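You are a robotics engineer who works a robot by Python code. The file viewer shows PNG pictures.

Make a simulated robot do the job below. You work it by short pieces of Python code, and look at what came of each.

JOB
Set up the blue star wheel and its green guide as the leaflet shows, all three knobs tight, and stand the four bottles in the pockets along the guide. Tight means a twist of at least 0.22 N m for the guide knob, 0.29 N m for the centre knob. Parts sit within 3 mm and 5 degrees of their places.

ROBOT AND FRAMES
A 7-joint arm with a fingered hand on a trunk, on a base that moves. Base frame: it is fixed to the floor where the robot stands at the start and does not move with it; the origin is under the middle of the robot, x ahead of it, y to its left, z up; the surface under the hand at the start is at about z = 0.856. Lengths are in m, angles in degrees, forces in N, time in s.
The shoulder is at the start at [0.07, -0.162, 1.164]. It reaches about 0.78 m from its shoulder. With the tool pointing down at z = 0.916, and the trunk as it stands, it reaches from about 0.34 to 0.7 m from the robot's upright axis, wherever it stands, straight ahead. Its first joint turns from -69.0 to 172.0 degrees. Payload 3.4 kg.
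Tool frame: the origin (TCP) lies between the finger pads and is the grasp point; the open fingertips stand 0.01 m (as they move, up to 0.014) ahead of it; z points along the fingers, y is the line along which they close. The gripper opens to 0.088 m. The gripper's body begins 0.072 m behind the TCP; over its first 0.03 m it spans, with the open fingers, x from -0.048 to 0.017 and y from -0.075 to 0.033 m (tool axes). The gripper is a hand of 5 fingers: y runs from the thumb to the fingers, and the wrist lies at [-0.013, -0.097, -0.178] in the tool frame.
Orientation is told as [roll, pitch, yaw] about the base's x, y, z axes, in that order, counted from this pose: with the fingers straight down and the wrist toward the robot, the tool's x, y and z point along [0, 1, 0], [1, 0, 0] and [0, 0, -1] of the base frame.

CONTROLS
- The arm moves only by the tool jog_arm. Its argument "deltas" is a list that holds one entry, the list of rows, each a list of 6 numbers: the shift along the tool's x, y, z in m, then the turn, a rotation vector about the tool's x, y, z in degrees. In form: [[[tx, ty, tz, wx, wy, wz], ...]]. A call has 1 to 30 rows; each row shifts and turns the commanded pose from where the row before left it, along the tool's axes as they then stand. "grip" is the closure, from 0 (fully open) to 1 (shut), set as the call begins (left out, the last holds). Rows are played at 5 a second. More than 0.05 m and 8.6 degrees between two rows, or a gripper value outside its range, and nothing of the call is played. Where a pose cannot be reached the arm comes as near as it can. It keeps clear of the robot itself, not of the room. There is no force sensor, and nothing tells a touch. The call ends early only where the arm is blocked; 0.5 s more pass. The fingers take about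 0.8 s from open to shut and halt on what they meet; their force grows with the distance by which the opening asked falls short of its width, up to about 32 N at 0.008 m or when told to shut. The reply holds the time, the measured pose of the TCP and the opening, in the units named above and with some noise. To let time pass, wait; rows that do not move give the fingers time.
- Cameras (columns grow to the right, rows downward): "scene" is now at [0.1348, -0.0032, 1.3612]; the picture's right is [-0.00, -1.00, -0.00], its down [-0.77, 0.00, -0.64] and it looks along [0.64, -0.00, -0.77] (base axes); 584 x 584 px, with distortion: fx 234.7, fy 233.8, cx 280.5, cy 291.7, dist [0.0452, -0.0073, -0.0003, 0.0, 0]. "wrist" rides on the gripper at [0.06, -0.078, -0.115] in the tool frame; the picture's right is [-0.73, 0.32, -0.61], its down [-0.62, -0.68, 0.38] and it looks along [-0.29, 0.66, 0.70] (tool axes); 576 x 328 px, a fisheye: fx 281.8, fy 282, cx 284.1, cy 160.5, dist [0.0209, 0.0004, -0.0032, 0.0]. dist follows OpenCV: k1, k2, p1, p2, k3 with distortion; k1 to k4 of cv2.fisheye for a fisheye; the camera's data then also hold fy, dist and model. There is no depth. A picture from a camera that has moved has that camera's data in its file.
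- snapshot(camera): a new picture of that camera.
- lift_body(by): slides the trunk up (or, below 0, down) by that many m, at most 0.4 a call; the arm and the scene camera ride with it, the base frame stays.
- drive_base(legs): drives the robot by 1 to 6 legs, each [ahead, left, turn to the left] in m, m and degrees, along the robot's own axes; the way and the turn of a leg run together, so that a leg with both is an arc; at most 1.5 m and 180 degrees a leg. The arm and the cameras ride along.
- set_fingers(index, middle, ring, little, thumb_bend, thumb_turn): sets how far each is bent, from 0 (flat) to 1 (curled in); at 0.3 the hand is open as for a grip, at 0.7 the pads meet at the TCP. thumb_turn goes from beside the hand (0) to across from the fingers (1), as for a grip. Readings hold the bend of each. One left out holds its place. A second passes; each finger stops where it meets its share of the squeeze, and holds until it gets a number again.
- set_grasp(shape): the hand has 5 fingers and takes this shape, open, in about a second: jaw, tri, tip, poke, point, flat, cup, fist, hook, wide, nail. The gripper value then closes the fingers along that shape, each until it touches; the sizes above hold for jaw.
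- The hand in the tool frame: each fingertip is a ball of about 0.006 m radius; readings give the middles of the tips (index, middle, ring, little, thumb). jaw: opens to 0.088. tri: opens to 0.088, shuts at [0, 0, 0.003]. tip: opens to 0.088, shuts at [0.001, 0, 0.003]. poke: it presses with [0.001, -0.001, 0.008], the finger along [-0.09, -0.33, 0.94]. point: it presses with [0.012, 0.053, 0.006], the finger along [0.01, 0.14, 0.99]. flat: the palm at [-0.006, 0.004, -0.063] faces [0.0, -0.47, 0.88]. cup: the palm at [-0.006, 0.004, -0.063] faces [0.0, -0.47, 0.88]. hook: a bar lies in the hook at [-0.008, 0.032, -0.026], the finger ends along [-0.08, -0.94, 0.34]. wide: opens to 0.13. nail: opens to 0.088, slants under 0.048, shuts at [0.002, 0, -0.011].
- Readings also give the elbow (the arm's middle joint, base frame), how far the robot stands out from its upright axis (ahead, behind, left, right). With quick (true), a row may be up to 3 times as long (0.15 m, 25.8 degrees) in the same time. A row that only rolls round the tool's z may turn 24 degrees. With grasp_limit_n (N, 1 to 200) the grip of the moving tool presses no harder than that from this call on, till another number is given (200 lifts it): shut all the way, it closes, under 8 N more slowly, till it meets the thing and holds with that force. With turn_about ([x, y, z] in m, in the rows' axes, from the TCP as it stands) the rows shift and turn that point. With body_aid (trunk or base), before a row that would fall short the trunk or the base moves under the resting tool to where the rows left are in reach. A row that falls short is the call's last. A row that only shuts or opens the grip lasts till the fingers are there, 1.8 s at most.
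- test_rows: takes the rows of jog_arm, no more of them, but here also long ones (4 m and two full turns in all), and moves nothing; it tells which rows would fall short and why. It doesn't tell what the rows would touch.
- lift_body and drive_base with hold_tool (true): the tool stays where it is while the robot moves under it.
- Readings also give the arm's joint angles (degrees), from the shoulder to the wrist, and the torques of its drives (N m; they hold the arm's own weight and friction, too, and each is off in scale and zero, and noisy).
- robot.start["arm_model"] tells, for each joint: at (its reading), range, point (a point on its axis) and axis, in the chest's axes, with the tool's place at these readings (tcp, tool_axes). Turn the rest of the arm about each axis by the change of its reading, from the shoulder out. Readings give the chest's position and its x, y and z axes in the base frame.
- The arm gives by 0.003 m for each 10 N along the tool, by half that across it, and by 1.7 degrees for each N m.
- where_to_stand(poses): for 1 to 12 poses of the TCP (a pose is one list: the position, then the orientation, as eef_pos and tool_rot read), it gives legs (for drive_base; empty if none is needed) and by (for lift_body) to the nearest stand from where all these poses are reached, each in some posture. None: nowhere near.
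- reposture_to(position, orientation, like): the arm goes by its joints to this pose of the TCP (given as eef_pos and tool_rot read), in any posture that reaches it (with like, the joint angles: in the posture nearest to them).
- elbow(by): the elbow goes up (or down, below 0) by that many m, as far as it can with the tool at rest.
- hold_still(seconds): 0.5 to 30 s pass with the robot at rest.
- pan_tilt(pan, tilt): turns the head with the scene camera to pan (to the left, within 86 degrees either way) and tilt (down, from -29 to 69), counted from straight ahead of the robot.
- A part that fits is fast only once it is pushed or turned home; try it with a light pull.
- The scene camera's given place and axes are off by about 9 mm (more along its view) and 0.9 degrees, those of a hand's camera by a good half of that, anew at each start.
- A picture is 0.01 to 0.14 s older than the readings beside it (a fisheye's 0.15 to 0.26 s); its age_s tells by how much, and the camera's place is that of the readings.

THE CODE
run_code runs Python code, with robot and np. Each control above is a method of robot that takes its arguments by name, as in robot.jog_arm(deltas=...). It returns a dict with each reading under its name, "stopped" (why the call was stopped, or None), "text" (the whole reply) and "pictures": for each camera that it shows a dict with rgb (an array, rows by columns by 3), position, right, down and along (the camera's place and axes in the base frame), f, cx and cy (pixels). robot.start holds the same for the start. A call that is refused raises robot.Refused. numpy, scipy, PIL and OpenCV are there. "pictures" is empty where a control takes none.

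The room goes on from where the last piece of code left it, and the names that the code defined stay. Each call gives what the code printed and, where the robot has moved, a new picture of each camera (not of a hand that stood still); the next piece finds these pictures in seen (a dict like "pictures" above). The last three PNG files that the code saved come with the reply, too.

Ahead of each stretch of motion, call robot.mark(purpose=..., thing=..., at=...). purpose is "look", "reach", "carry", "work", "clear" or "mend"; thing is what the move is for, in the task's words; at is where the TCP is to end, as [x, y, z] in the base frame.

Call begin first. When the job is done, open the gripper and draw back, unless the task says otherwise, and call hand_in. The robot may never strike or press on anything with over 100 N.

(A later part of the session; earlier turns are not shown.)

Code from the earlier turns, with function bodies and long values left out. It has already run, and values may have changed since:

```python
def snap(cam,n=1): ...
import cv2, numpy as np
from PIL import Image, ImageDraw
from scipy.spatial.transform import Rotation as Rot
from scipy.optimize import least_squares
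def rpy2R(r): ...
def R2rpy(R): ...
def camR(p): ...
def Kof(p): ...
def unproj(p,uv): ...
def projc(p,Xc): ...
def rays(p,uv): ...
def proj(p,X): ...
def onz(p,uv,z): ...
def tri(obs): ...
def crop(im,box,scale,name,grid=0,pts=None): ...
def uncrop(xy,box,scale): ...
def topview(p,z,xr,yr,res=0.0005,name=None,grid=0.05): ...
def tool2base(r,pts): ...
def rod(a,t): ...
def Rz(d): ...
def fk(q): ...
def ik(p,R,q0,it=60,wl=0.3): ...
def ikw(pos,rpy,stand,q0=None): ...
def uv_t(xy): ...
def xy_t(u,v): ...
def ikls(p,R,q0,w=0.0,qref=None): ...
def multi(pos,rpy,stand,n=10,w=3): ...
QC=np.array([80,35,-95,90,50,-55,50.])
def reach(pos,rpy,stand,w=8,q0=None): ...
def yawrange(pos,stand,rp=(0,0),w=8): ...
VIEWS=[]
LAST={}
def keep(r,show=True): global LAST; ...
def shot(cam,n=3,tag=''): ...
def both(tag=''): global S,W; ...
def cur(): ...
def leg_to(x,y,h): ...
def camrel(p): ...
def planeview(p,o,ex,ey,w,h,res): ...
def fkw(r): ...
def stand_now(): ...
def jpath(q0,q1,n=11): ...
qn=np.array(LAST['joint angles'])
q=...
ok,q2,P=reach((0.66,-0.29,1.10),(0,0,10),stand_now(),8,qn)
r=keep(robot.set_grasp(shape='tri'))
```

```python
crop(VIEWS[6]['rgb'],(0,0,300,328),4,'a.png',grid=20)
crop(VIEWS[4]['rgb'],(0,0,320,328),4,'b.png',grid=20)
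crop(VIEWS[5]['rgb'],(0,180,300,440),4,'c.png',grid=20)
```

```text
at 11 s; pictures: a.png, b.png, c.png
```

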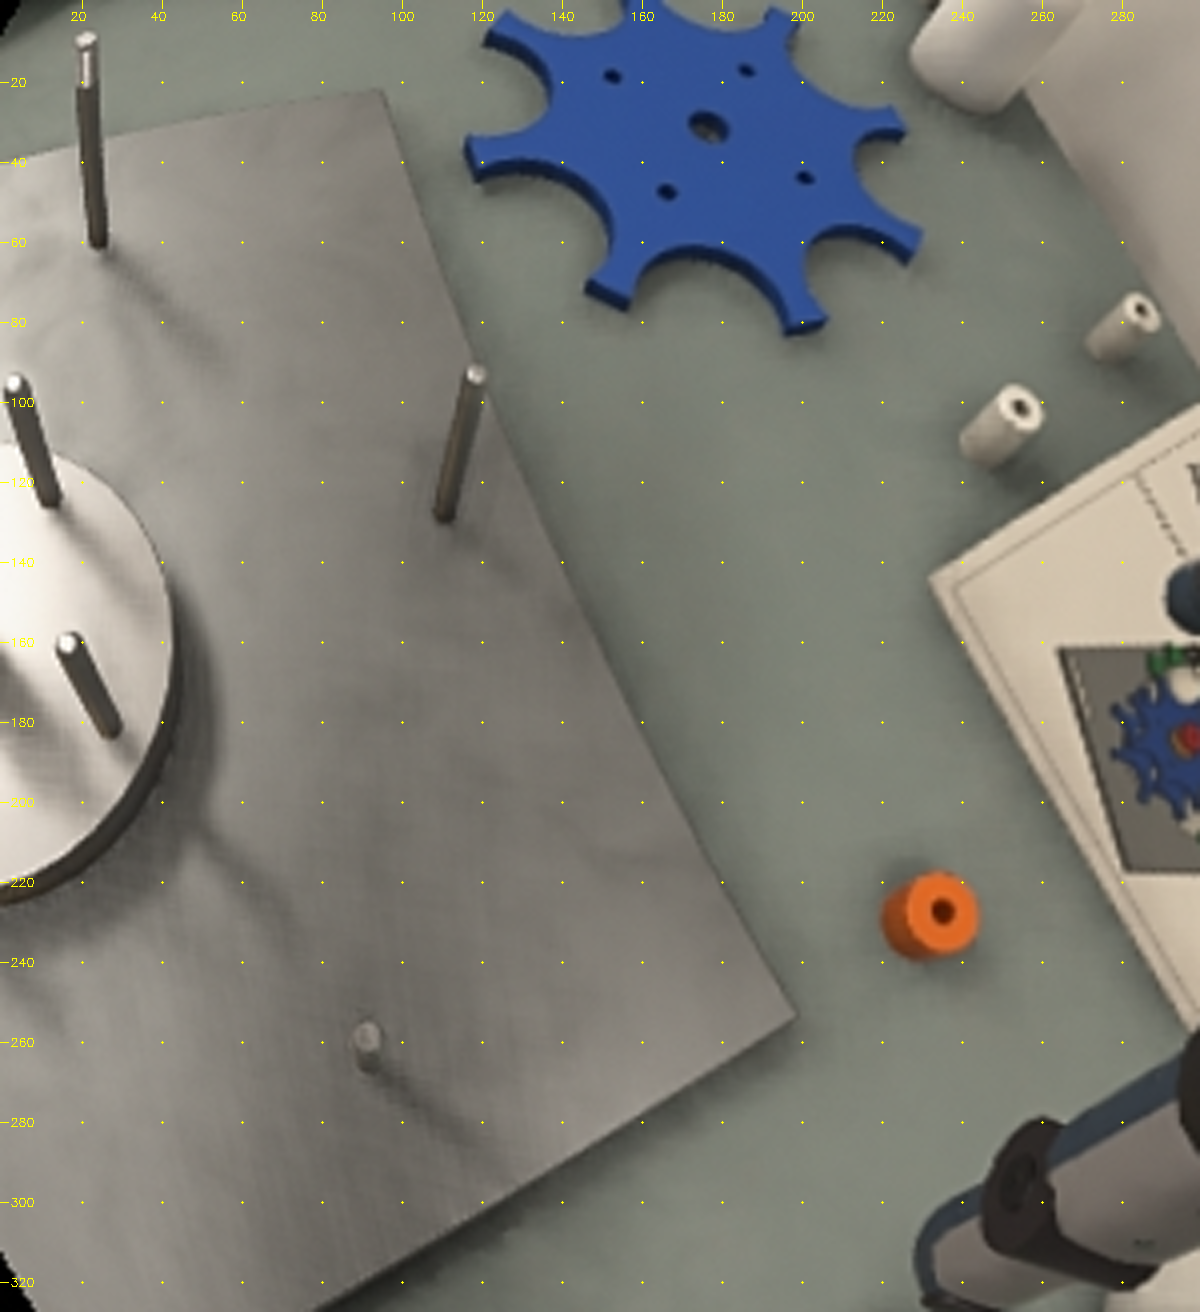

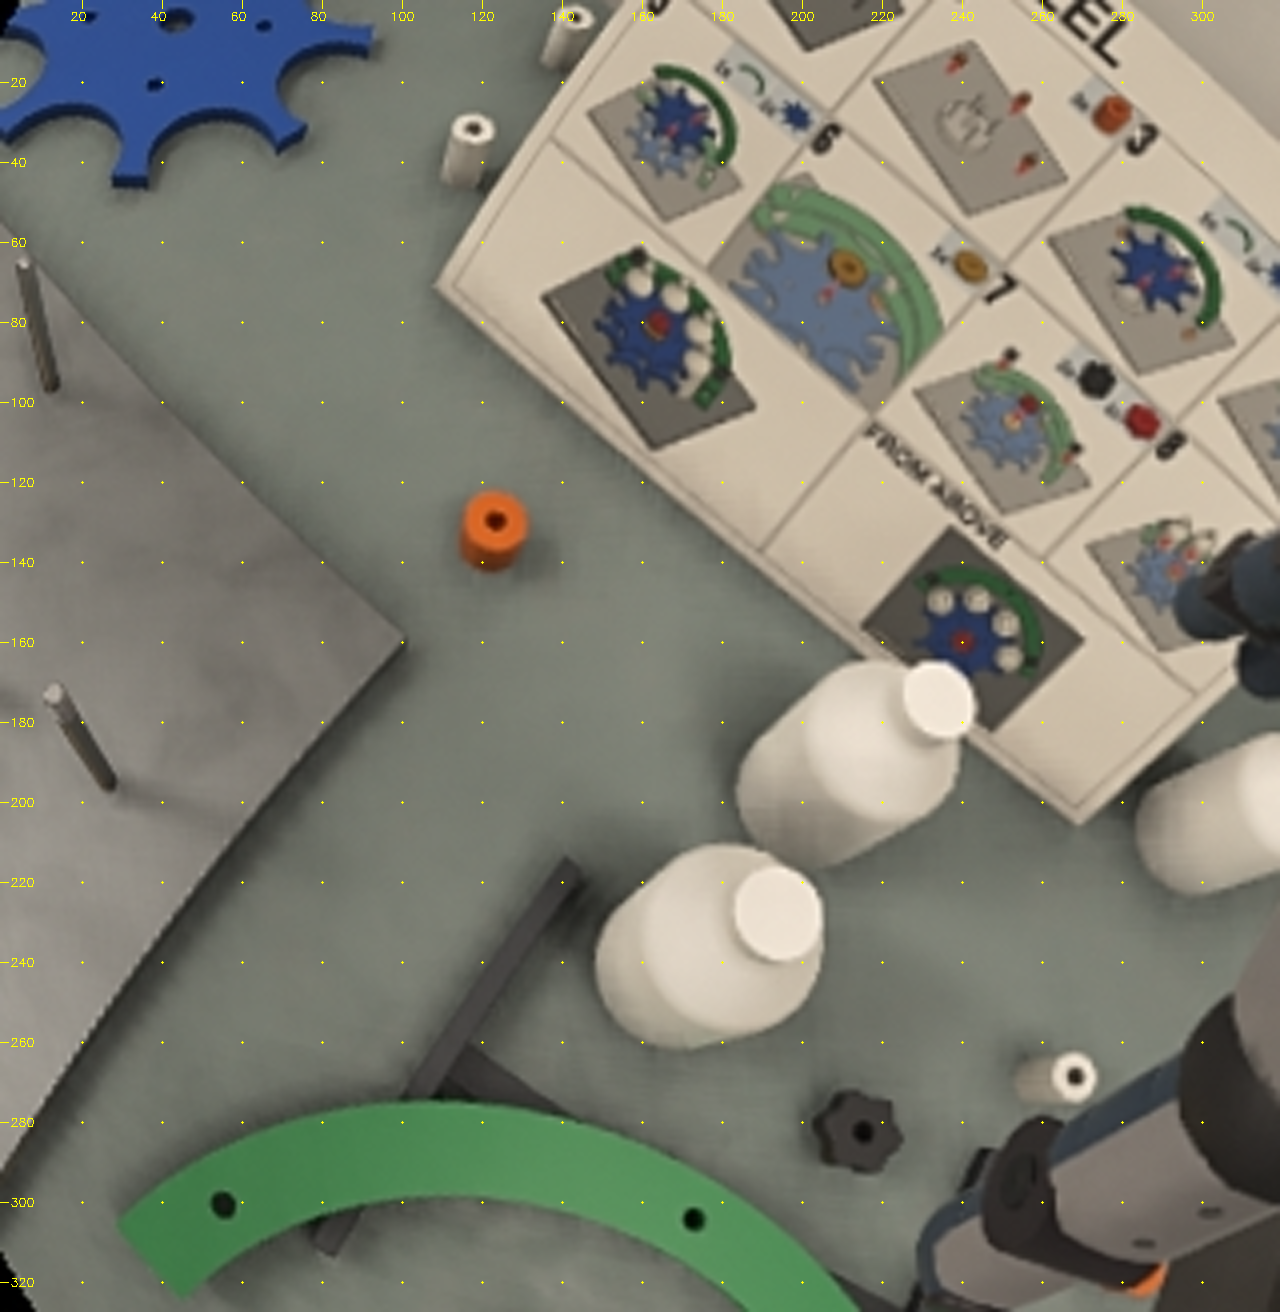

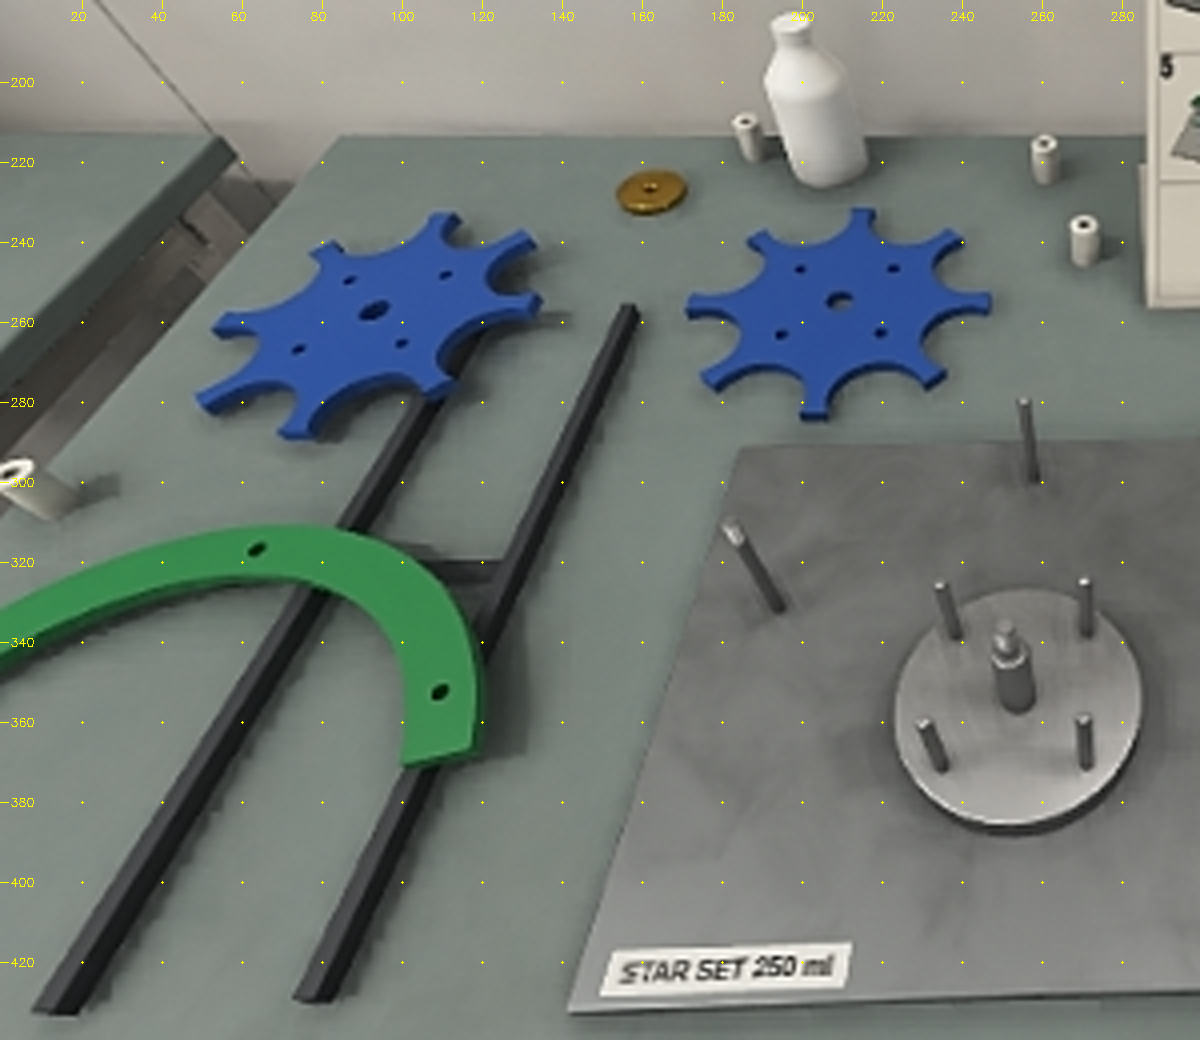

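```python
lib4=r'''
from scipy.sparse import lil_matrix
OBS={}; STAND={}
def blob(p,uv,rad=4,dark=True):
    g=p['rgb'].astype(np.float32).max(2)
    u,v=uv
    for it in range(3):
        R=int(rad+3); x0=int(round(u))-R; y0=int(round(v))-R
        if x0<0 or y0<0 or x0+2*R+1>g.shape[1] or y0+2*R+1>g.shape[0]: return np.array(uv)
        w=cv2.resize(g[y0:y0+2*R+1,x0:x0+2*R+1],None,fx=5,fy=5,interpolation=cv2.INTER_CUBIC)
        yy,xx=np.mgrid[:w.shape[0],:w.shape[1]]; X=(xx+.5)/5-.5+x0; Y=(yy+.5)/5-.5+y0
        d=np.hypot(X-u,Y-v); m=d<=rad
        if not dark: w=-w
        lo=w[d<=max(1.2,rad*0.4)].min(); hi=np.percentile(w[m],80); th=lo+0.55*(hi-lo)
        n,lab=cv2.connectedComponents(((w<th)&m).astype(np.uint8))
        k=lab.ravel()[np.argmin(np.where(lab>0,d,99))]
        ww=(lab==k)*np.clip((th-w)/(0.25*(hi-lo)),0,1)
        u=(ww*X).sum()/ww.sum(); v=(ww*Y).sum()/ww.sum()
    return np.array([u,v])
def addobs(vid,org,sc,d,rad=0,sig=0.5):
    for k,xy in d.items():
        uv=uncrop(xy,org,sc)
        if rad: 
            uv2=blob(VIEWS[vid],uv,rad)
            if np.linalg.norm(uv2-uv)>1.2: print('moved',vid,k,uv2-uv)
            uv=uv2
        OBS[(vid,k)]=(uv,0.25 if rad else sig)
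MOUNT={'wrist':np.zeros(6),'scene':np.zeros(6)}; DV={}; DS={}; LM={}
def campose(p,m=None,dv=None,ds=None):
    m=MOUNT[p['cam']] if m is None else m
    dv=DV.get(p['id'],np.zeros(6)) if dv is None else dv
    ds=DS.get(STAND.get(p['id'],CURSTAND),np.zeros(3)) if ds is None else ds
    R=camR(p); c=p['position']+R@m[:3]; R=R@Rot.from_rotvec(m[3:]).as_matrix()
    c=c+dv[:3]; R=Rot.from_rotvec(dv[3:]).as_matrix()@R
    o=np.r_[p['r']['robot x, y, heading'][:2],0]; Q=rod([0,0,1],ds[2])
    return Q@(c-o)+o+np.r_[ds[:2],0],Q@R
def cal(p,**k):
    c,R=campose(p,**k); q=dict(p); q['position']=c; q['right'],q['down'],q['along']=R.T; return q
def BA(ref=1,sv=(0.0005,0.0007),zpri={},show=True,ss=(0.005,0.01)):
    vids=sorted({v for v,k in OBS}); names=sorted({k for v,k in OBS})
    names=[k for k in names if sum(1 for v in vids if (v,k) in OBS)>=2]
    sts=sorted({STAND[v] for v in vids}-{ref})
    for k in names:
        if k not in LM: LM[k]=tri([(cal(VIEWS[v]),OBS[(v,k)][0]) for v in vids if (v,k) in OBS])[0]
    x0=np.r_[MOUNT['wrist'],MOUNT['scene'],np.ravel([DV.get(v,np.zeros(6)) for v in vids]),np.ravel([DS.get(s,np.zeros(3)) for s in sts]),np.ravel([LM[k] for k in names])]
    i1=12+6*len(vids); i2=i1+3*len(sts); ni={k:i for i,k in enumerate(names)}
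    per={v:[k for k in names if (v,k) in OBS] for v in vids}
    def f(x,rep=False):
        out=[x[:3]/0.004,x[3:6]/0.008,x[6:9]/0.01,x[9:12]/0.015,(x[12:i1].reshape(-1,6)/np.repeat(sv,3)).ravel(),(x[i1:i2].reshape(-1,3)/[ss[0],ss[0],ss[1]]).ravel()]
        L=x[i2:].reshape(-1,3); D={}
        for j,v in enumerate(vids):
            p=VIEWS[v]; s=STAND[v]
            c,R=campose(p,x[:6] if p['cam']=='wrist' else x[6:12],x[12+6*j:18+6*j],np.zeros(3) if s==ref else x[i1+3*sts.index(s):][:3])
            ks=per[v]
            if not ks: continue
            e=projc(p,(L[[ni[k] for k in ks]]-c)@R)-np.array([OBS[(v,k)][0] for k in ks])
            D[v]=dict(zip(ks,e)); out.append((e/np.array([OBS[(v,k)][1] for k in ks])[:,None]).ravel())
        for k,(z,s) in zpri.items():
            if k in ni: out.append([(L[ni[k],2]-z)/s])
        return D if rep else np.concatenate(out)
    r=least_squares(f,x0,loss='soft_l1',f_scale=2,x_scale=0.001); x=r.x
    MOUNT['wrist']=x[:6]; MOUNT['scene']=x[6:12]
    for j,v in enumerate(vids): DV[v]=x[12+6*j:18+6*j]
    for j,s in enumerate(sts): DS[s]=x[i1+3*j:][:3]
    for k in names: LM[k]=x[i2+3*ni[k]:][:3]
    sd=np.sqrt(np.diag(np.linalg.pinv(r.jac.T@r.jac)))
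    if show:
        u=np.r_[[1000]*3,[57.3]*3]
        print('wrist',(x[:6]*u).round(2),'+-',(sd[:6]*u).round(2)); print('scene',(x[6:12]*u).round(2),'+-',(sd[6:12]*u).round(2))
        print('stands',{s:(DS[s]*[1000,1000,57.3]).round(2) for s in sts})
        for v,d in f(x,True).items():
            e=np.array(list(d.values())); print(v,VIEWS[v]['cam'],len(d),'rms %.2f'%np.sqrt((e**2).mean()),(DV[v]*u).round(2),{k:w.round(1) for k,w in d.items() if np.abs(w).max()>3*OBS[(v,k)][1]})
    return {k:sd[i2+3*ni[k]:][:3] for k in names}
'''
open('lib4.py','w').write(lib4); exec(lib4)
CURSTAND=1
STAND.update({0:0,1:0,2:1,3:1,4:1,5:1,6:1,7:1})
addobs(6,(0,0),4,dict(wh1NL=(613,76),wh1FL=(746,70),wh1NR=(667,191),wh1FR=(805,177),w5=(1021,407),w6=(1141,309),o1=(943,911)),4)
addobs(6,(0,0),4,dict(lfBL=(928,578),plFL=(381,89),plFR=(797,1016),pL=(86,39),pM=(476,374),pR=(367,1035),pin1=(15,383),pin2=(67,642)))
addobs(4,(0,0),4,dict(wh1NR=(154,85),wh1FR=(264,25),w5=(473,128),o1=(496,521),k1=(863,1132),w3=(1075,1077)),4)
addobs(4,(0,0),4,dict(gRL=(223,1204),gRM=(693,1219)),5)
addobs(4,(0,0),4,dict(w6=(575,17),lfBL=(433,287),lfBR=(1079,826),plFR=(408,641),pM=(24,263),pR=(54,694),b1=(939,700),b2=(778,913)))
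addobs(5,(0,180),4,dict(wh1NL=(781,335),wh1NR=(881,333),wh1FL=(800,269),wh1FR=(893,269),wh2a=(298,349),wh2b=(401,343),wh2c=(446,275),wh2d=(349,280),gLM=(256,549),gLR=(440,692)),4)
addobs(5,(0,180),4,dict(w5=(1084,225),w6=(1044,144),w7=(746,121)),2.2)
addobs(5,(0,180),4,dict(washer=(650,188),plFL=(741,449),plNL=(570,1009),lfBL=(1148,307),w4=(11,473)))
addobs(5,(130,250),5,dict(plFR=(1012,198),plNR=(1146,883),pL=(262,310),pM=(630,152),pR=(965,290),pin1=(526,382),pin2=(706,378),pin3=(705,548),pin4=(504,555),ctop=(607,432)))
addobs(5,(130,250),5,dict(o1=(986,104)),3)
addobs(5,(360,230),5,dict(gRL=(119,668),gRM=(375,472),gRR=(841,665),red=(440,664),k2=(537,901),w1=(273,857),w2=(765,853),o3=(939,926)),5)
addobs(5,(360,230),5,dict(k1=(406,357),w3=(501,241),o2=(707,343)),3)
addobs(5,(360,230),5,dict(b1=(238,42),b2=(299,184),lfBR=(311,123)))
addobs(1,(30,160),4,dict(wh1NL=(837,343),wh1NR=(927,329),wh1FL=(824,289),wh1FR=(909,275),wh2a=(382,424),wh2b=(486,402),wh2c=(494,338),wh2d=(394,359),gLL=(152,793),gLM=(459,590),gLR=(709,665),w4=(171,567)),4)
addobs(1,(30,160),4,dict(w7=(716,167),w6=(1003,151),w5=(1073,211)),2.2)
addobs(1,(30,160),4,dict(washer=(641,241)))
addobs(1,(230,200),5,dict(pL=(194,374),pM=(419,219),pR=(757,270),pin1=(435,399),pin2=(577,368),pin3=(648,484),pin4=(492,518),ctop=(543,413),plFL=(67,348),plFR=(684,235),plNR=(1018,680),plNL=(187,890),lfBL=(436,143)))
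addobs(1,(230,200),5,dict(o1=(638,163)),2.5)
addobs(1,(380,140),5,dict(gRL=(265,751),gRM=(385,584),gRR=(744,649),red=(485,702),k2=(614,839),w1=(438,845),w2=(752,770),o3=(867,796)),3.5)
addobs(1,(380,140),5,dict(w3=(407,406),o2=(573,455)),2.5)
addobs(1,(380,140),5,dict(b1=(214,262),b2=(313,354),b3=(357,140)))
addobs(0,(0,0),4,dict(wh1NL=(321,67),wh1NR=(426,126),wh1FR=(499,58),o1=(900,466),gRL=(890,1049)),4)
addobs(0,(0,0),4,dict(w5=(748,138)),3)
addobs(0,(200,90),4,dict(gRM=(391,597),gRR=(569,831),k1=(467,510)),3.5)
addobs(0,(0,0),4,dict(w6=(776,22),pL=(67,283),pM=(501,312),pR=(743,665),pin1=(244,510),pin2=(421,609),pin3=(321,798),pin4=(130,691),ctop=(274,620),plFL=(183,184),plFR=(863,571),plNR=(641,1256),lfBL=(757,281)),sig=0.6)
sd=BA()
for k in sorted(sd): print(k,LM[k],(sd[k]*1000).round(1))
```

```text
wrist [-0.63 -2.72  1.27 -0.29 -0.26 -0.22] +- [3.09 2.72 3.31 0.29 0.18 0.27]
scene [ 4.83  3.62 -5.39 -0.8   0.98  0.83] +- [2.21 3.13 3.31 0.16 0.28 0.3 ]
stands {0: array([ 1.24, -3.87,  0.  ])}
0 wrist 22 rms 0.23 [-0.24 -0.13 -0.2  -0.    0.03  0.  ] {}
1 scene 41 rms 0.13 [ 0.25  0.09 -0.14  0.01 -0.01  0.01] {}
4 wrist 16 rms 0.16 [ 0.27  0.18  0.25  0.   -0.02  0.  ] {}
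5 scene 43 rms 0.20 [-0.24 -0.16  0.15 -0.01  0.01 -0.01] {}
6 wrist 15 rms 0.17 [-0.04  0.01 -0.06  0.01 -0.01 -0.01] {}
b1 [ 0.8003 -0.4542  0.9898] [4.5 3.6 4.9]
b2 [ 0.7021 -0.4682  0.9907] [3.7 3.1 4.8]
ctop [ 0.4707 -0.1494  0.9681] [2.7 2.8 4.9]
gLM [0.4738 0.313  0.8818] [4.9 6.  5.1]
gLR [0.4148 0.1521 0.8835] [3.8 4.7 5. ]
gRL [ 0.5104 -0.4179  0.8819] [2.5 2.1 5.2]
gRM [ 0.633  -0.5376  0.8833] [3.4 2.8 5.3]
gRR [ 0.578  -0.7025  0.8806] [3.9 4.2 6.1]
k1 [ 0.7059 -0.5652  0.8849] [4.  3.3 5.5]
k2 [ 0.4536 -0.5585  0.8825] [2.7 2.8 5.9]
lfBL [ 0.808  -0.1542  0.8654] [4.7 4.2 5.3]
lfBR [ 0.9025 -0.5568  0.8653] [6.7 4.6 7.1]
o1 [ 0.7594 -0.2801  0.8799] [4.1 3.4 5.1]
o2 [ 0.7495 -0.7101  0.881 ] [5.4 5.1 6.2]
o3 [ 0.4777 -0.6951  0.8797] [3.4 4.1 6.2]
pL [0.5027 0.0063 0.9605] [3.2 3.8 4.5]
pM [ 0.6255 -0.1135  0.9485] [3.4 3.5 4.7]
pR [ 0.5688 -0.2759  0.9604] [2.7 2.5 4.7]
pin1 [ 0.4969 -0.1063  0.9479] [2.7 3.1 4.6]
pin2 [ 0.5133 -0.1772  0.9486] [2.6 2.7 4.7]
pin3 [ 0.4421 -0.1937  0.951 ] [2.4 2.5 5. ]
pin4 [ 0.4258 -0.1229  0.9492] [2.5 2.9 4.9]
plFL [0.6121 0.0847 0.8685] [4.1 4.7 5. ]
plFR [ 0.7016 -0.2989  0.8686] [3.7 3.1 5.3]
plNL [0.2978 0.0114 0.8654] [3.  3.8 5.5]
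plNR [ 0.3859 -0.3711  0.8694] [2.  2.1 5.8]
red [ 0.5422 -0.5462  0.8817] [3.3 3.  5.8]
w1 [ 0.4438 -0.4634  0.8936] [2.4 2.3 5.6]
w2 [ 0.4859 -0.6356  0.892 ] [3.2 3.5 6. ]
w3 [ 0.7896 -0.6213  0.8929] [4.7 3.9 5.5]
w4 [0.4889 0.482  0.8905] [6.  7.4 5.4]
w5 [ 0.8617 -0.0912  0.8925] [5.  4.6 4.9]
w6 [ 0.9604 -0.0322  0.8937] [5.9 5.4 5. ]
w7 [0.9375 0.2309 0.892 ] [7.2 6.8 5.4]
washer [0.8623 0.2903 0.8653] [8.3 7.7 6.6]
wh1FL [0.7896 0.1221 0.8676] [5.1 5.5 5. ]
wh1FR [0.806  0.0512 0.868 ] [5.  5.1 5. ]
wh1NL [0.7185 0.1054 0.8678] [4.6 5.1 4.9]
wh1NR [0.7352 0.0346 0.8677] [4.5 4.7 4.9]
wh2a [0.6271 0.4208 0.8737] [6.  7.1 5.3]
wh2b [0.6438 0.3509 0.879 ] [5.7 6.6 5.2]
wh2c [0.7132 0.3658 0.8806] [6.1 6.9 5.3]
wh2d [0.6972 0.437  0.8742] [6.4 7.4 5.3]
at 11 s; pictures: none, as the robot has not moved
```

```python
lib5=r'''
from scipy.spatial.transform import Slerp
CN=np.array([0.06,-0.078,-0.115]); RCT=Rot.from_rotvec([-39.31,45.60,136.06],degrees=True).as_matrix()
def toolof(p,dv=False):
    c,R=campose(p,m=np.zeros(6),dv=None if dv else np.zeros(6)); Rt=R@RCT.T
    return c-Rt@CN,Rt
def now():
    p=dict(robot.snapshot(camera='wrist')['pictures']['wrist']); p['r']=LAST; p['id']=-1; p['cam']='wrist'
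    return toolof(p)
def toR(o): 
    o=np.asarray(o,float); return o if o.shape==(3,3) else rpy2R(o)
def plan(wps,start=None,v=0.04,w=7.0,blend=0.03,vend=0.008):
    # wps: list of (pos, rpy|R); corners are rounded; returns poses per row
    p0,Rs=start if start is not None else now()
    Ps=[p0]+[np.array(a[0],float) for a in wps]; Rr=[Rs]+[toR(a[1]) for a in wps]
    pts=[];rots=[]
    for i in range(len(Ps)-1):
        rv=Rot.from_matrix(Rr[i+1]@Rr[i].T).as_rotvec()
        L=max(np.linalg.norm(Ps[i+1]-Ps[i]),np.degrees(np.linalg.norm(rv))*v/w,1e-4); n=max(int(L/0.001),2)
        for t in np.arange(n)/n: pts.append(Ps[i]+(Ps[i+1]-Ps[i])*t); rots.append(Rot.from_rotvec(rv*t).as_matrix()@Rr[i])
    pts.append(Ps[-1]); rots.append(Rr[-1]); pts=np.array(pts); N=len(pts); k=int(blend/0.001)
    if len(wps)>1 and k>0:
        sm=pts.copy()
        for i in range(N):
            h=min(k,i,N-1-i); sm[i]=pts[i-h:i+h+1].mean(0)
        pts=sm
    tot=N-1; a=v*1000/3; vm=v*1000; ve=min(vend*1000,vm)
    sp=np.minimum(vm,np.minimum(np.sqrt((min(a,vm)*0.7)**2+2*a*np.arange(N)),np.sqrt(ve**2+2*a*0.7*(tot-np.arange(N)))))
    T=np.r_[0,np.cumsum(1/sp[:-1])]; n=max(1,int(np.ceil(T[-1]-1e-6)))
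    out=[]
    for t in np.linspace(0,T[-1],n+1)[1:]:
        s=np.interp(t,T,np.arange(N)); i=min(int(s),N-2); f=s-i
        out.append((pts[i]*(1-f)+pts[i+1]*f,rots[i+1] if f>.5 else rots[i]))
    out[-1]=(Ps[-1],Rr[-1])
    return (p0,Rs),out
def rows_of(st,poses):
    p,R=st; rows=[]
    for q,Q in poses:
        rows.append([float(x) for x in np.r_[R.T@(q-p),Rot.from_matrix(R.T@Q).as_rotvec(degrees=True)]]); p,R=q,Q
    return rows
def go(wps,grip=None,test=False,check=True,limit=None,show=True,**k):
    st,poses=plan(wps,**k); rows=rows_of(st,poses)
    if check or test:
        rr=rows if len(rows)<=30 else rows_of(st,poses[1::2]+[poses[-1]])
        t=robot.test_rows(deltas=[rr])['text']
        if test or not t.startswith('every row'):
            print(len(rows),'rows:',t.split('\n')[0])
            if not test: raise RuntimeError('not in reach')
            return
    for i in range(0,len(rows),30):
        kw={}
        if grip is not None and i==0: kw['grip']=grip
        if limit is not None: kw['grasp_limit_n']=limit
        r=robot.jog_arm(deltas=[rows[i:i+30]],**kw); keep(r,False)
        if r['stopped']: print('STOPPED',r['text']); break
    p,R=now(); e=p-poses[-1][0]; er=Rot.from_matrix(R@poses[-1][1].T).as_rotvec(degrees=True)
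    if show: print('t',r['time_s'],'at',p,R2rpy(R).round(2),'err mm',(e*1000).round(1),'deg',er.round(2),'w',r['grip_width'],'\n   q',r['joint angles'],'el',r['elbow'],'tq',r['joint torques'])
    extra=[l for l in r['text'].split('\n') if l.split(':')[0] not in KNOWN]
    if extra: print('EXTRA',extra)
    return r
KNOWN={'time_s','eef_pos','tool_rot','grip_width','shape','bend','fingertips','joint angles','joint torques','elbow','trunk travel left (down, up)','robot x, y, heading','stands out','chest position','chest axes','head pan, tilt'}
def grip(g,limit=None,n=1):
    kw={} if limit is None else {'grasp_limit_n':limit}
    r=robot.jog_arm(deltas=[[[0,0,0,0,0,0]]*n],grip=g,**kw); keep(r,False)
    print('grip',g,'w',r['grip_width'],'tips',r['fingertips'],'bend',r['bend'],r['stopped']); return r
def both(tag='',scene=True):
    global W,S
    W=shot('wrist',3,tag); STAND[W['id']]=CURSTAND
    if scene: S=shot('scene',3,tag); STAND[S['id']]=CURSTAND
    print('views W',W['id'],'S',S['id'])
def mark(purpose,thing,at): robot.mark(purpose=purpose,thing=thing,at=[round(float(x),4) for x in at])
def track(p,names,rad=4,maxd=2.5):
    pc=cal(p); got=[]
    for k in names:
        uv=proj(pc,LM[k])[0]
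        if not(8<uv[0]<p['rgb'].shape[1]-8 and 8<uv[1]<p['rgb'].shape[0]-8): continue
        d=np.linalg.norm(LM[k]-pc['position']); r=max(2.5,0.0068*p['f']/d)
        u2=blob(p,uv,r)
        print(k,uv.round(1),(u2-uv).round(1))
        if np.linalg.norm(u2-uv)<maxd: OBS[(p['id'],k)]=(u2,0.25); got.append(k)
    return got
'''
open('lib5.py','w').write(lib5); exec(lib5)
print(now()[0],LAST['eef_pos'])
tgt=np.r_[LM['o1'][:2],0.935]
mark('reach','orange spacer',tgt)
go([(tgt,(0,0,40))],grip=0.35); both('hover_o1'); print(LAST['fingertips'])
crop(W['rgb'],(0,0,400,328),3,'a.png',grid=20,pts=proj(cal(W),np.array(list(LM.values()))))
```

```text
[ 0.6615 -0.2923  1.0998] [0.6608, -0.2894, 1.0995]
t 13.1 at [ 0.7592 -0.2791  0.9331] [ 0.15  0.02 40.22] err mm [-0.2  1.  -1.9] deg [0.1  0.11 0.22] w 0.0576 
   q [82.6, 46.6, -88.7, 90.9, 71.4, -51.1, 22.9] el [0.5274, -0.5537, 1.134] tq [11.54, 0.81, 3.56, 1.11, -0.25, 0.63, 0.14]
EXTRA ["joints allow a turn about the tool's z of: [110.0, -70.0]"]
views W 8 S 9
[[0.0068, 0.0343, 0.0033], [-0.0076, 0.0346, 0.0026], [-0.0206, -0.0058, -0.0473], [-0.0303, -0.0066, -0.0514], [0.0004, -0.0348, 0.0022]]
at 13 s; pictures: scene, wrist, a.png
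```

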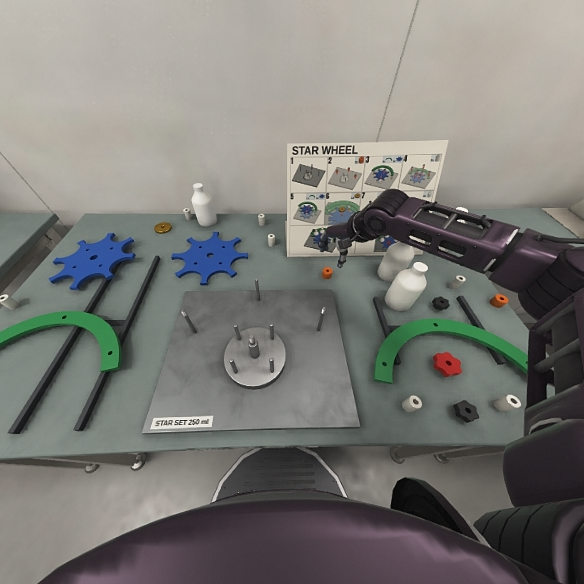

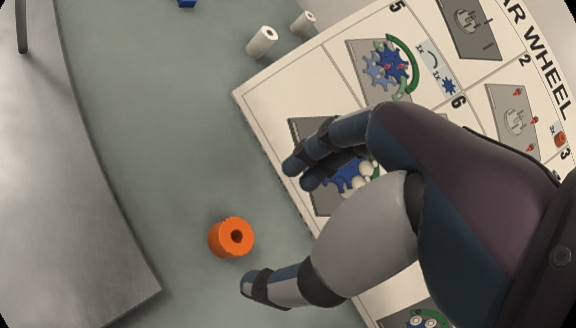

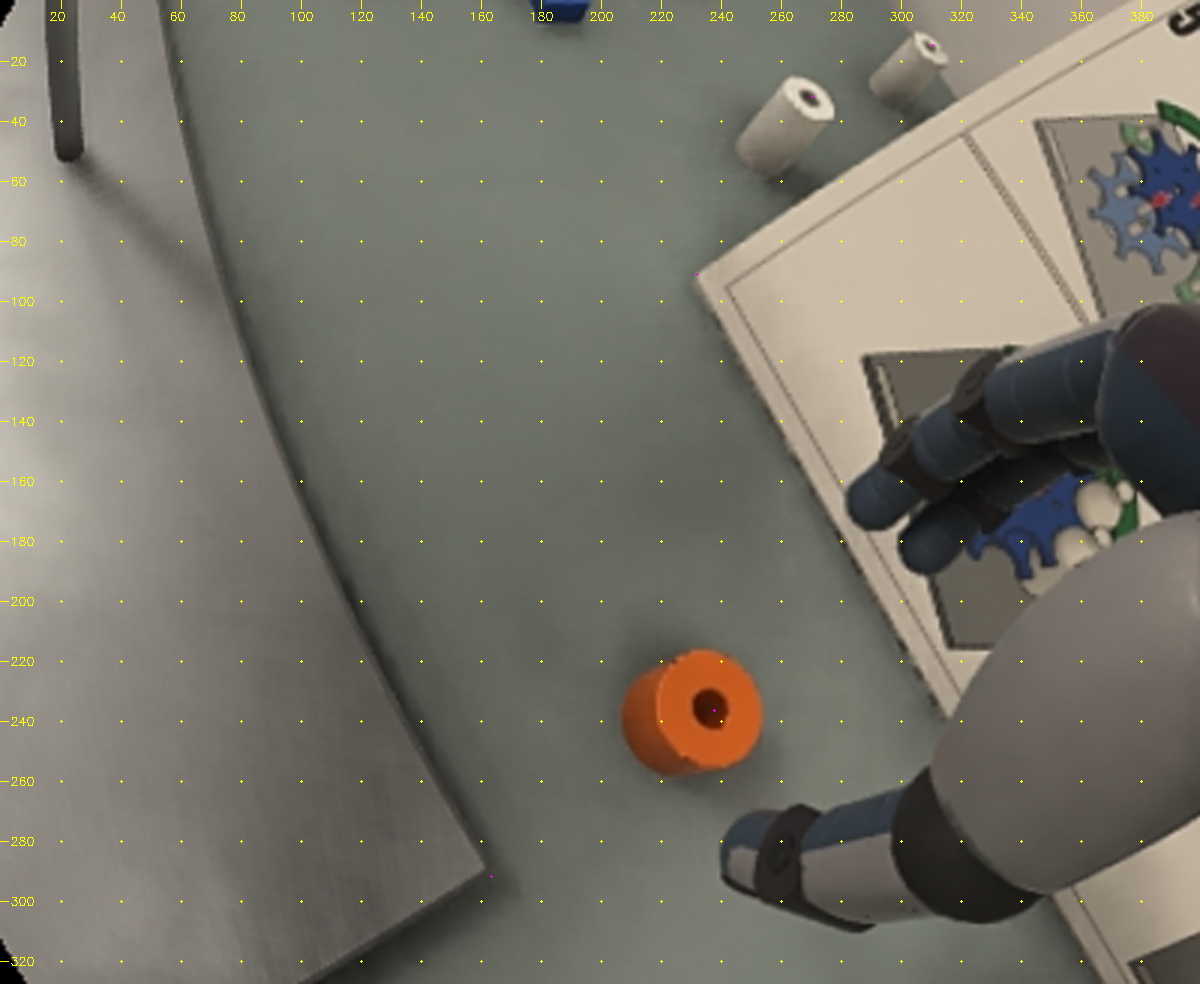

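```python
track(W,['o1','w5','w6'])
addobs(W['id'],(0,0),3,dict(plFR=(489,868),lfBL=(693,279)),sig=0.7)
sd=BA()
print({k:LM[k] for k in ('o1','w5','plFR','pL','pM','pR')},sd['o1'])
def tipsw(p):
    t,R=toolof(p,True); return t+np.array(p['r']['fingertips'])@R.T
def circ(c,r,n=40,R=np.eye(3)):
    a=np.linspace(0,2*np.pi,n,endpoint=False); return np.asarray(c)+(np.c_[r*np.cos(a),r*np.sin(a),0*a])@R.T
def ballpts(pc,c,r=0.006):
    d=c-pc['position']; d/=np.linalg.norm(d); a=np.cross(d,[0,0,1.]); a/=np.linalg.norm(a); b=np.cross(d,a)
    return proj(pc,circ(c,r,30,np.c_[a,b,d]))
pc=cal(W); pts=np.vstack([ballpts(pc,c) for c in tipsw(W)[[0,1,4]]]+[proj(pc,circ(LM['o1'],0.0125)),proj(pc,circ(LM['o1'],0.004)),proj(pc,circ(LM['o1']-[0,0,0.022],0.0125))])
crop(W['rgb'],(190,140,340,320),7,'a.png',pts=pts)
ps=cal(S); crop(S['rgb'],(300,215,380,290),12,'b.png',pts=np.vstack([ballpts(ps,c) for c in tipsw(W)[[0,1,4]]]))
```

```text
o1 [237.7 236.4] [-1.6 -0.7]
w5 [270.5  31.8] [-1.2  0.5]
w6 [310.3  14.8] [-0.7  0.5]
wrist [ 0.53 -3.58  2.88 -0.2  -0.39 -0.26] +- [2.95 2.72 3.2  0.2  0.14 0.25]
scene [ 4.18  3.68 -6.14 -0.81  0.84  0.79] +- [2.03 3.08 3.29 0.14 0.2  0.27]
stands {0: array([-0.6 , -2.43, -0.01])}
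0 wrist 22 rms 0.22 [-0.27 -0.12 -0.11 -0.    0.03  0.  ] {}
1 scene 41 rms 0.12 [ 0.26  0.1  -0.1   0.01 -0.01  0.01] {}
4 wrist 16 rms 0.18 [ 0.31  0.11  0.2   0.   -0.02  0.  ] {}
5 scene 43 rms 0.21 [-0.25 -0.17  0.11 -0.01  0.01 -0.01] {}
6 wrist 15 rms 0.20 [-0.18  0.19 -0.27  0.01 -0.   -0.01] {}
8 wrist 5 rms 0.27 [ 0.12 -0.11  0.18 -0.   -0.    0.  ] {}
{'o1': array([ 0.7624, -0.2782,  0.8763]), 'w5': array([ 0.8649, -0.0877,  0.8894]), 'plFR': array([ 0.7046, -0.297 ,  0.8643]), 'pL': array([0.503 , 0.0097, 0.9584]), 'pM': array([ 0.6272, -0.1106,  0.9458]), 'pR': array([ 0.5704, -0.2745,  0.9575])} [0.0026 0.0028 0.0043]
at 13 s; pictures: a.png, b.png
```

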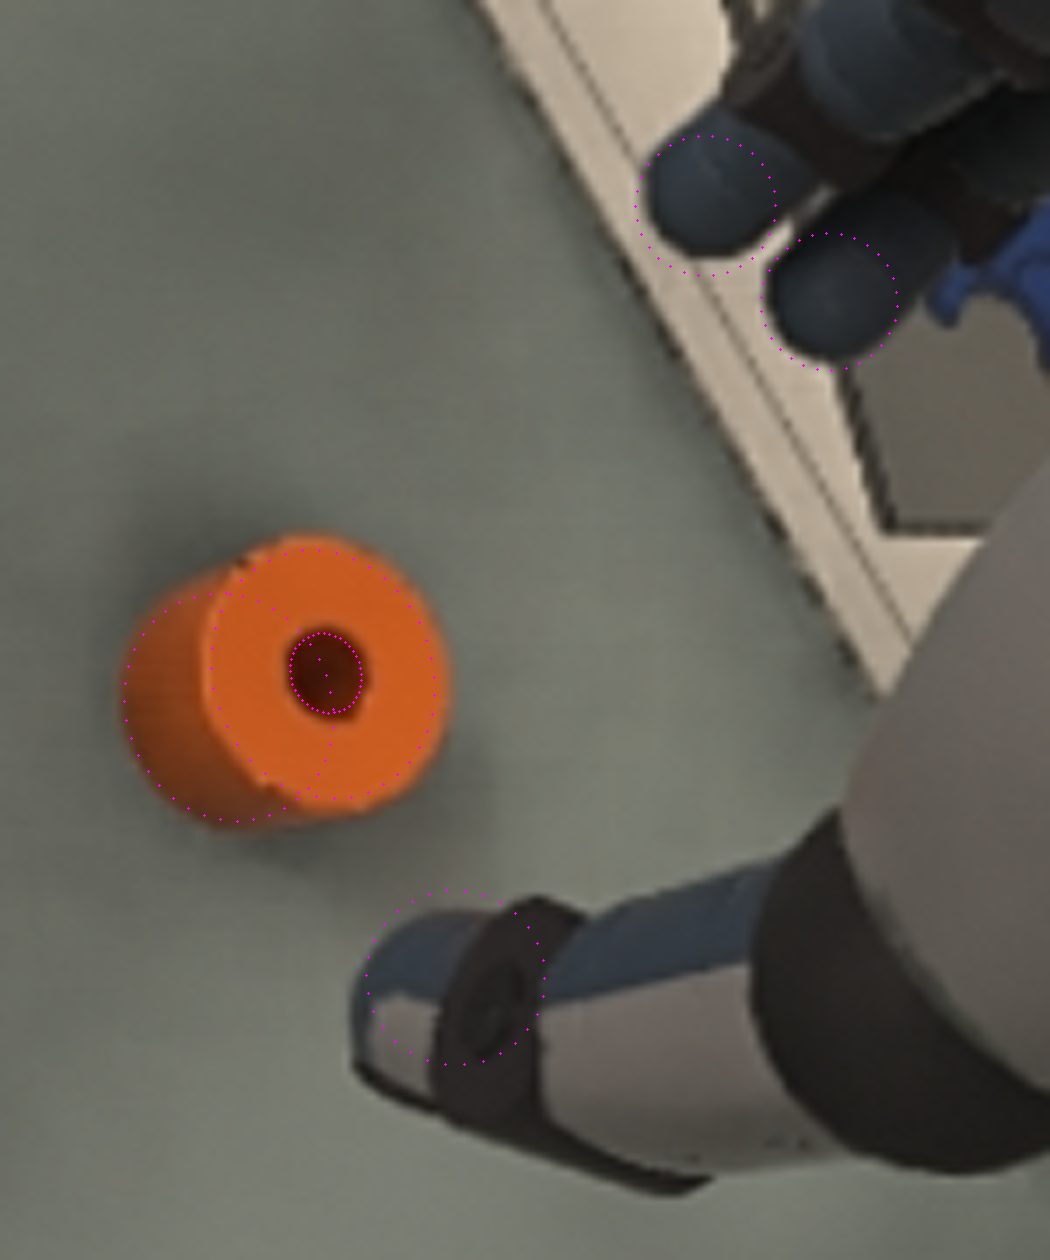

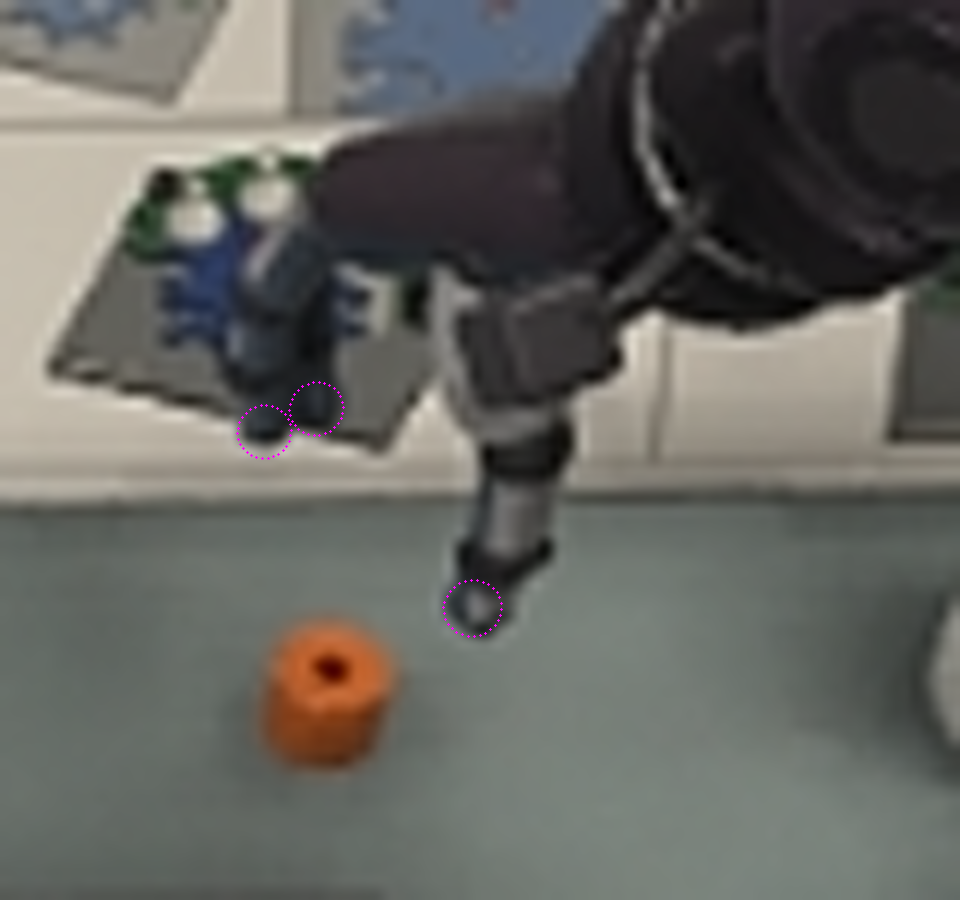

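```python
lib4=lib4.replace("        for k,(z,s) in zpri.items():","""        for (v,wv,i),(uv,sg) in TIPOBS.items():
            if v not in vids: continue
            p=VIEWS[v]; pw=VIEWS[wv]; s=STAND[v]; ds=np.zeros(3) if s==ref else x[i1+3*sts.index(s):][:3]
            c,R=campose(p,x[:6] if p['cam']=='wrist' else x[6:12],x[12+6*vids.index(v):][:6],ds)
            cw,Rw=campose(pw,np.zeros(6),x[12+6*vids.index(wv):][:6],ds); Rt=Rw@RCT.T
            X=cw+Rt@(np.array(pw['r']['fingertips'][i])-CN)
            out.append((projc(p,(X-c)@R)[0]-uv)/sg)
        for k,(z,s) in zpri.items():""")
open('lib4.py','w').write(lib4)
exec(lib4[lib4.index('def BA('):])
TIPOBS={(8,8,0):(uncrop((711,191),(190,140),7),1.5),(8,8,1):(uncrop((832,297),(190,140),7),1.5),
 (9,8,0):(uncrop((265,420),(300,215),12),0.6),(9,8,1):(uncrop((315,405),(300,215),12),0.6),(9,8,4):(uncrop((476,608),(300,215),12),0.6)}
track(VIEWS[9],['o1','wh1NL','wh1NR','wh1FL','wh1FR','gRL','gRM','red','k2','w1','gLM','gLR','wh2a','wh2c'])
ZP={'o1':(0.876,0.002)}
sd=BA(zpri=ZP)
print({k:LM[k] for k in ('o1','w5','plFR','pL','pM','pR')},sd['o1'])
KNOWN.add("joints allow a turn about the tool's z of")
```

```text
o1 [327.5 270.4] [-0.4 -0.1]
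wh1NL [195.2 263.1] [-0.2 -0.2]
wh1NR [220.1 262.9] [-0.2 -0.2]
wh1FL [199.9 246.9] [-0.1 -0.2]
wh1FR [223.2 246.7] [-0.2 -0. ]
gRL [384.3 363.9] [-0.4 -0.4]
gRM [435.5 324.4] [-0.3 -0.2]
red [448.5 362.8] [-0.4 -0.1]
k2 [468.1 410.3] [-0.4 -0.2]
w1 [415.3 401.6] [-0.2 -0.3]
gLM [ 63.8 317. ] [-0.1 -0.1]
gLR [109.7 352.8] [-0.1 -0.2]
wh2a [ 74.2 266.7] [-0.3 -0. ]
wh2c [111. 248.] [-0.  -0.1]
wrist [ 0.   -3.04  3.77 -0.2  -0.38 -0.25] +- [0.65 0.77 1.74 0.17 0.1  0.15]
scene [ 4.41  4.42 -5.26 -0.8   0.86  0.79] +- [1.71 1.66 1.68 0.13 0.15 0.18]
stands {0: array([-0.44, -2.32, -0.01])}
0 wrist 22 rms 0.22 [-0.3  -0.16 -0.1  -0.    0.03  0.  ] {}
1 scene 41 rms 0.12 [ 0.29  0.14 -0.1   0.01 -0.01  0.01] {}
4 wrist 16 rms 0.18 [ 0.33  0.19  0.18  0.   -0.02  0.  ] {}
5 scene 43 rms 0.21 [-0.14 -0.05  0.09 -0.    0.   -0.  ] {}
6 wrist 15 rms 0.20 [-0.18  0.18 -0.27  0.01 -0.   -0.01] {}
8 wrist 5 rms 0.28 [ 0.13 -0.13  0.23 -0.   -0.    0.  ] {}
9 scene 14 rms 0.06 [-0.11 -0.16  0.01 -0.01  0.01 -0.01] {}
{'o1': array([ 0.7626, -0.2783,  0.8753]), 'w5': array([ 0.8651, -0.0879,  0.8884]), 'plFR': array([ 0.7048, -0.2971,  0.8633]), 'pL': array([0.5033, 0.0096, 0.9573]), 'pM': array([ 0.6274, -0.1107,  0.9447]), 'pR': array([ 0.5706, -0.2746,  0.9565])} [0.0015 0.0008 0.0016]
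at 13 s; pictures: none, as the robot has not moved
```

```python
tgt=np.r_[LM['o1'][:2],0.8715]
mark('reach','orange spacer',tgt)
go([(tgt,(0,0,40))],v=0.025); both('at_o1',False)
grip(1.0,15); both('grip_o1')
a=crop(VIEWS[-3]['rgb'],(220,140,360,290),5,None); b=crop(W['rgb'],(220,140,360,290),5,None); Image.fromarray(np.hstack([a,b])).save('a.png')
```

```text
t 14.7 at [ 0.7625 -0.2782  0.8727] [-0.22  0.05 39.62] err mm [-0.   0.2  1.2] deg [-0.2  -0.1  -0.38] w 0.0576 
   q [75.6, 44.3, -89.8, 86.6, 65.5, -44.9, 24.0] el [0.529, -0.5421, 1.1038] tq [11.99, 1.82, 3.43, 1.35, -0.23, 0.54, 0.13]
views W 10 S 9
grip 1.0 w 0.0185 tips [[0.0066, 0.0126, 0.0027], [-0.0073, 0.0139, 0.0032], [-0.0213, -0.0067, -0.0486], [-0.0299, -0.007, -0.054], [0.0, -0.0194, 0.0033]] bend [0.64, 0.62, 0.96, 0.97, 0.6, 1.0] None
views W 11 S 12
at 17 s; pictures: scene, wrist, a.png
```

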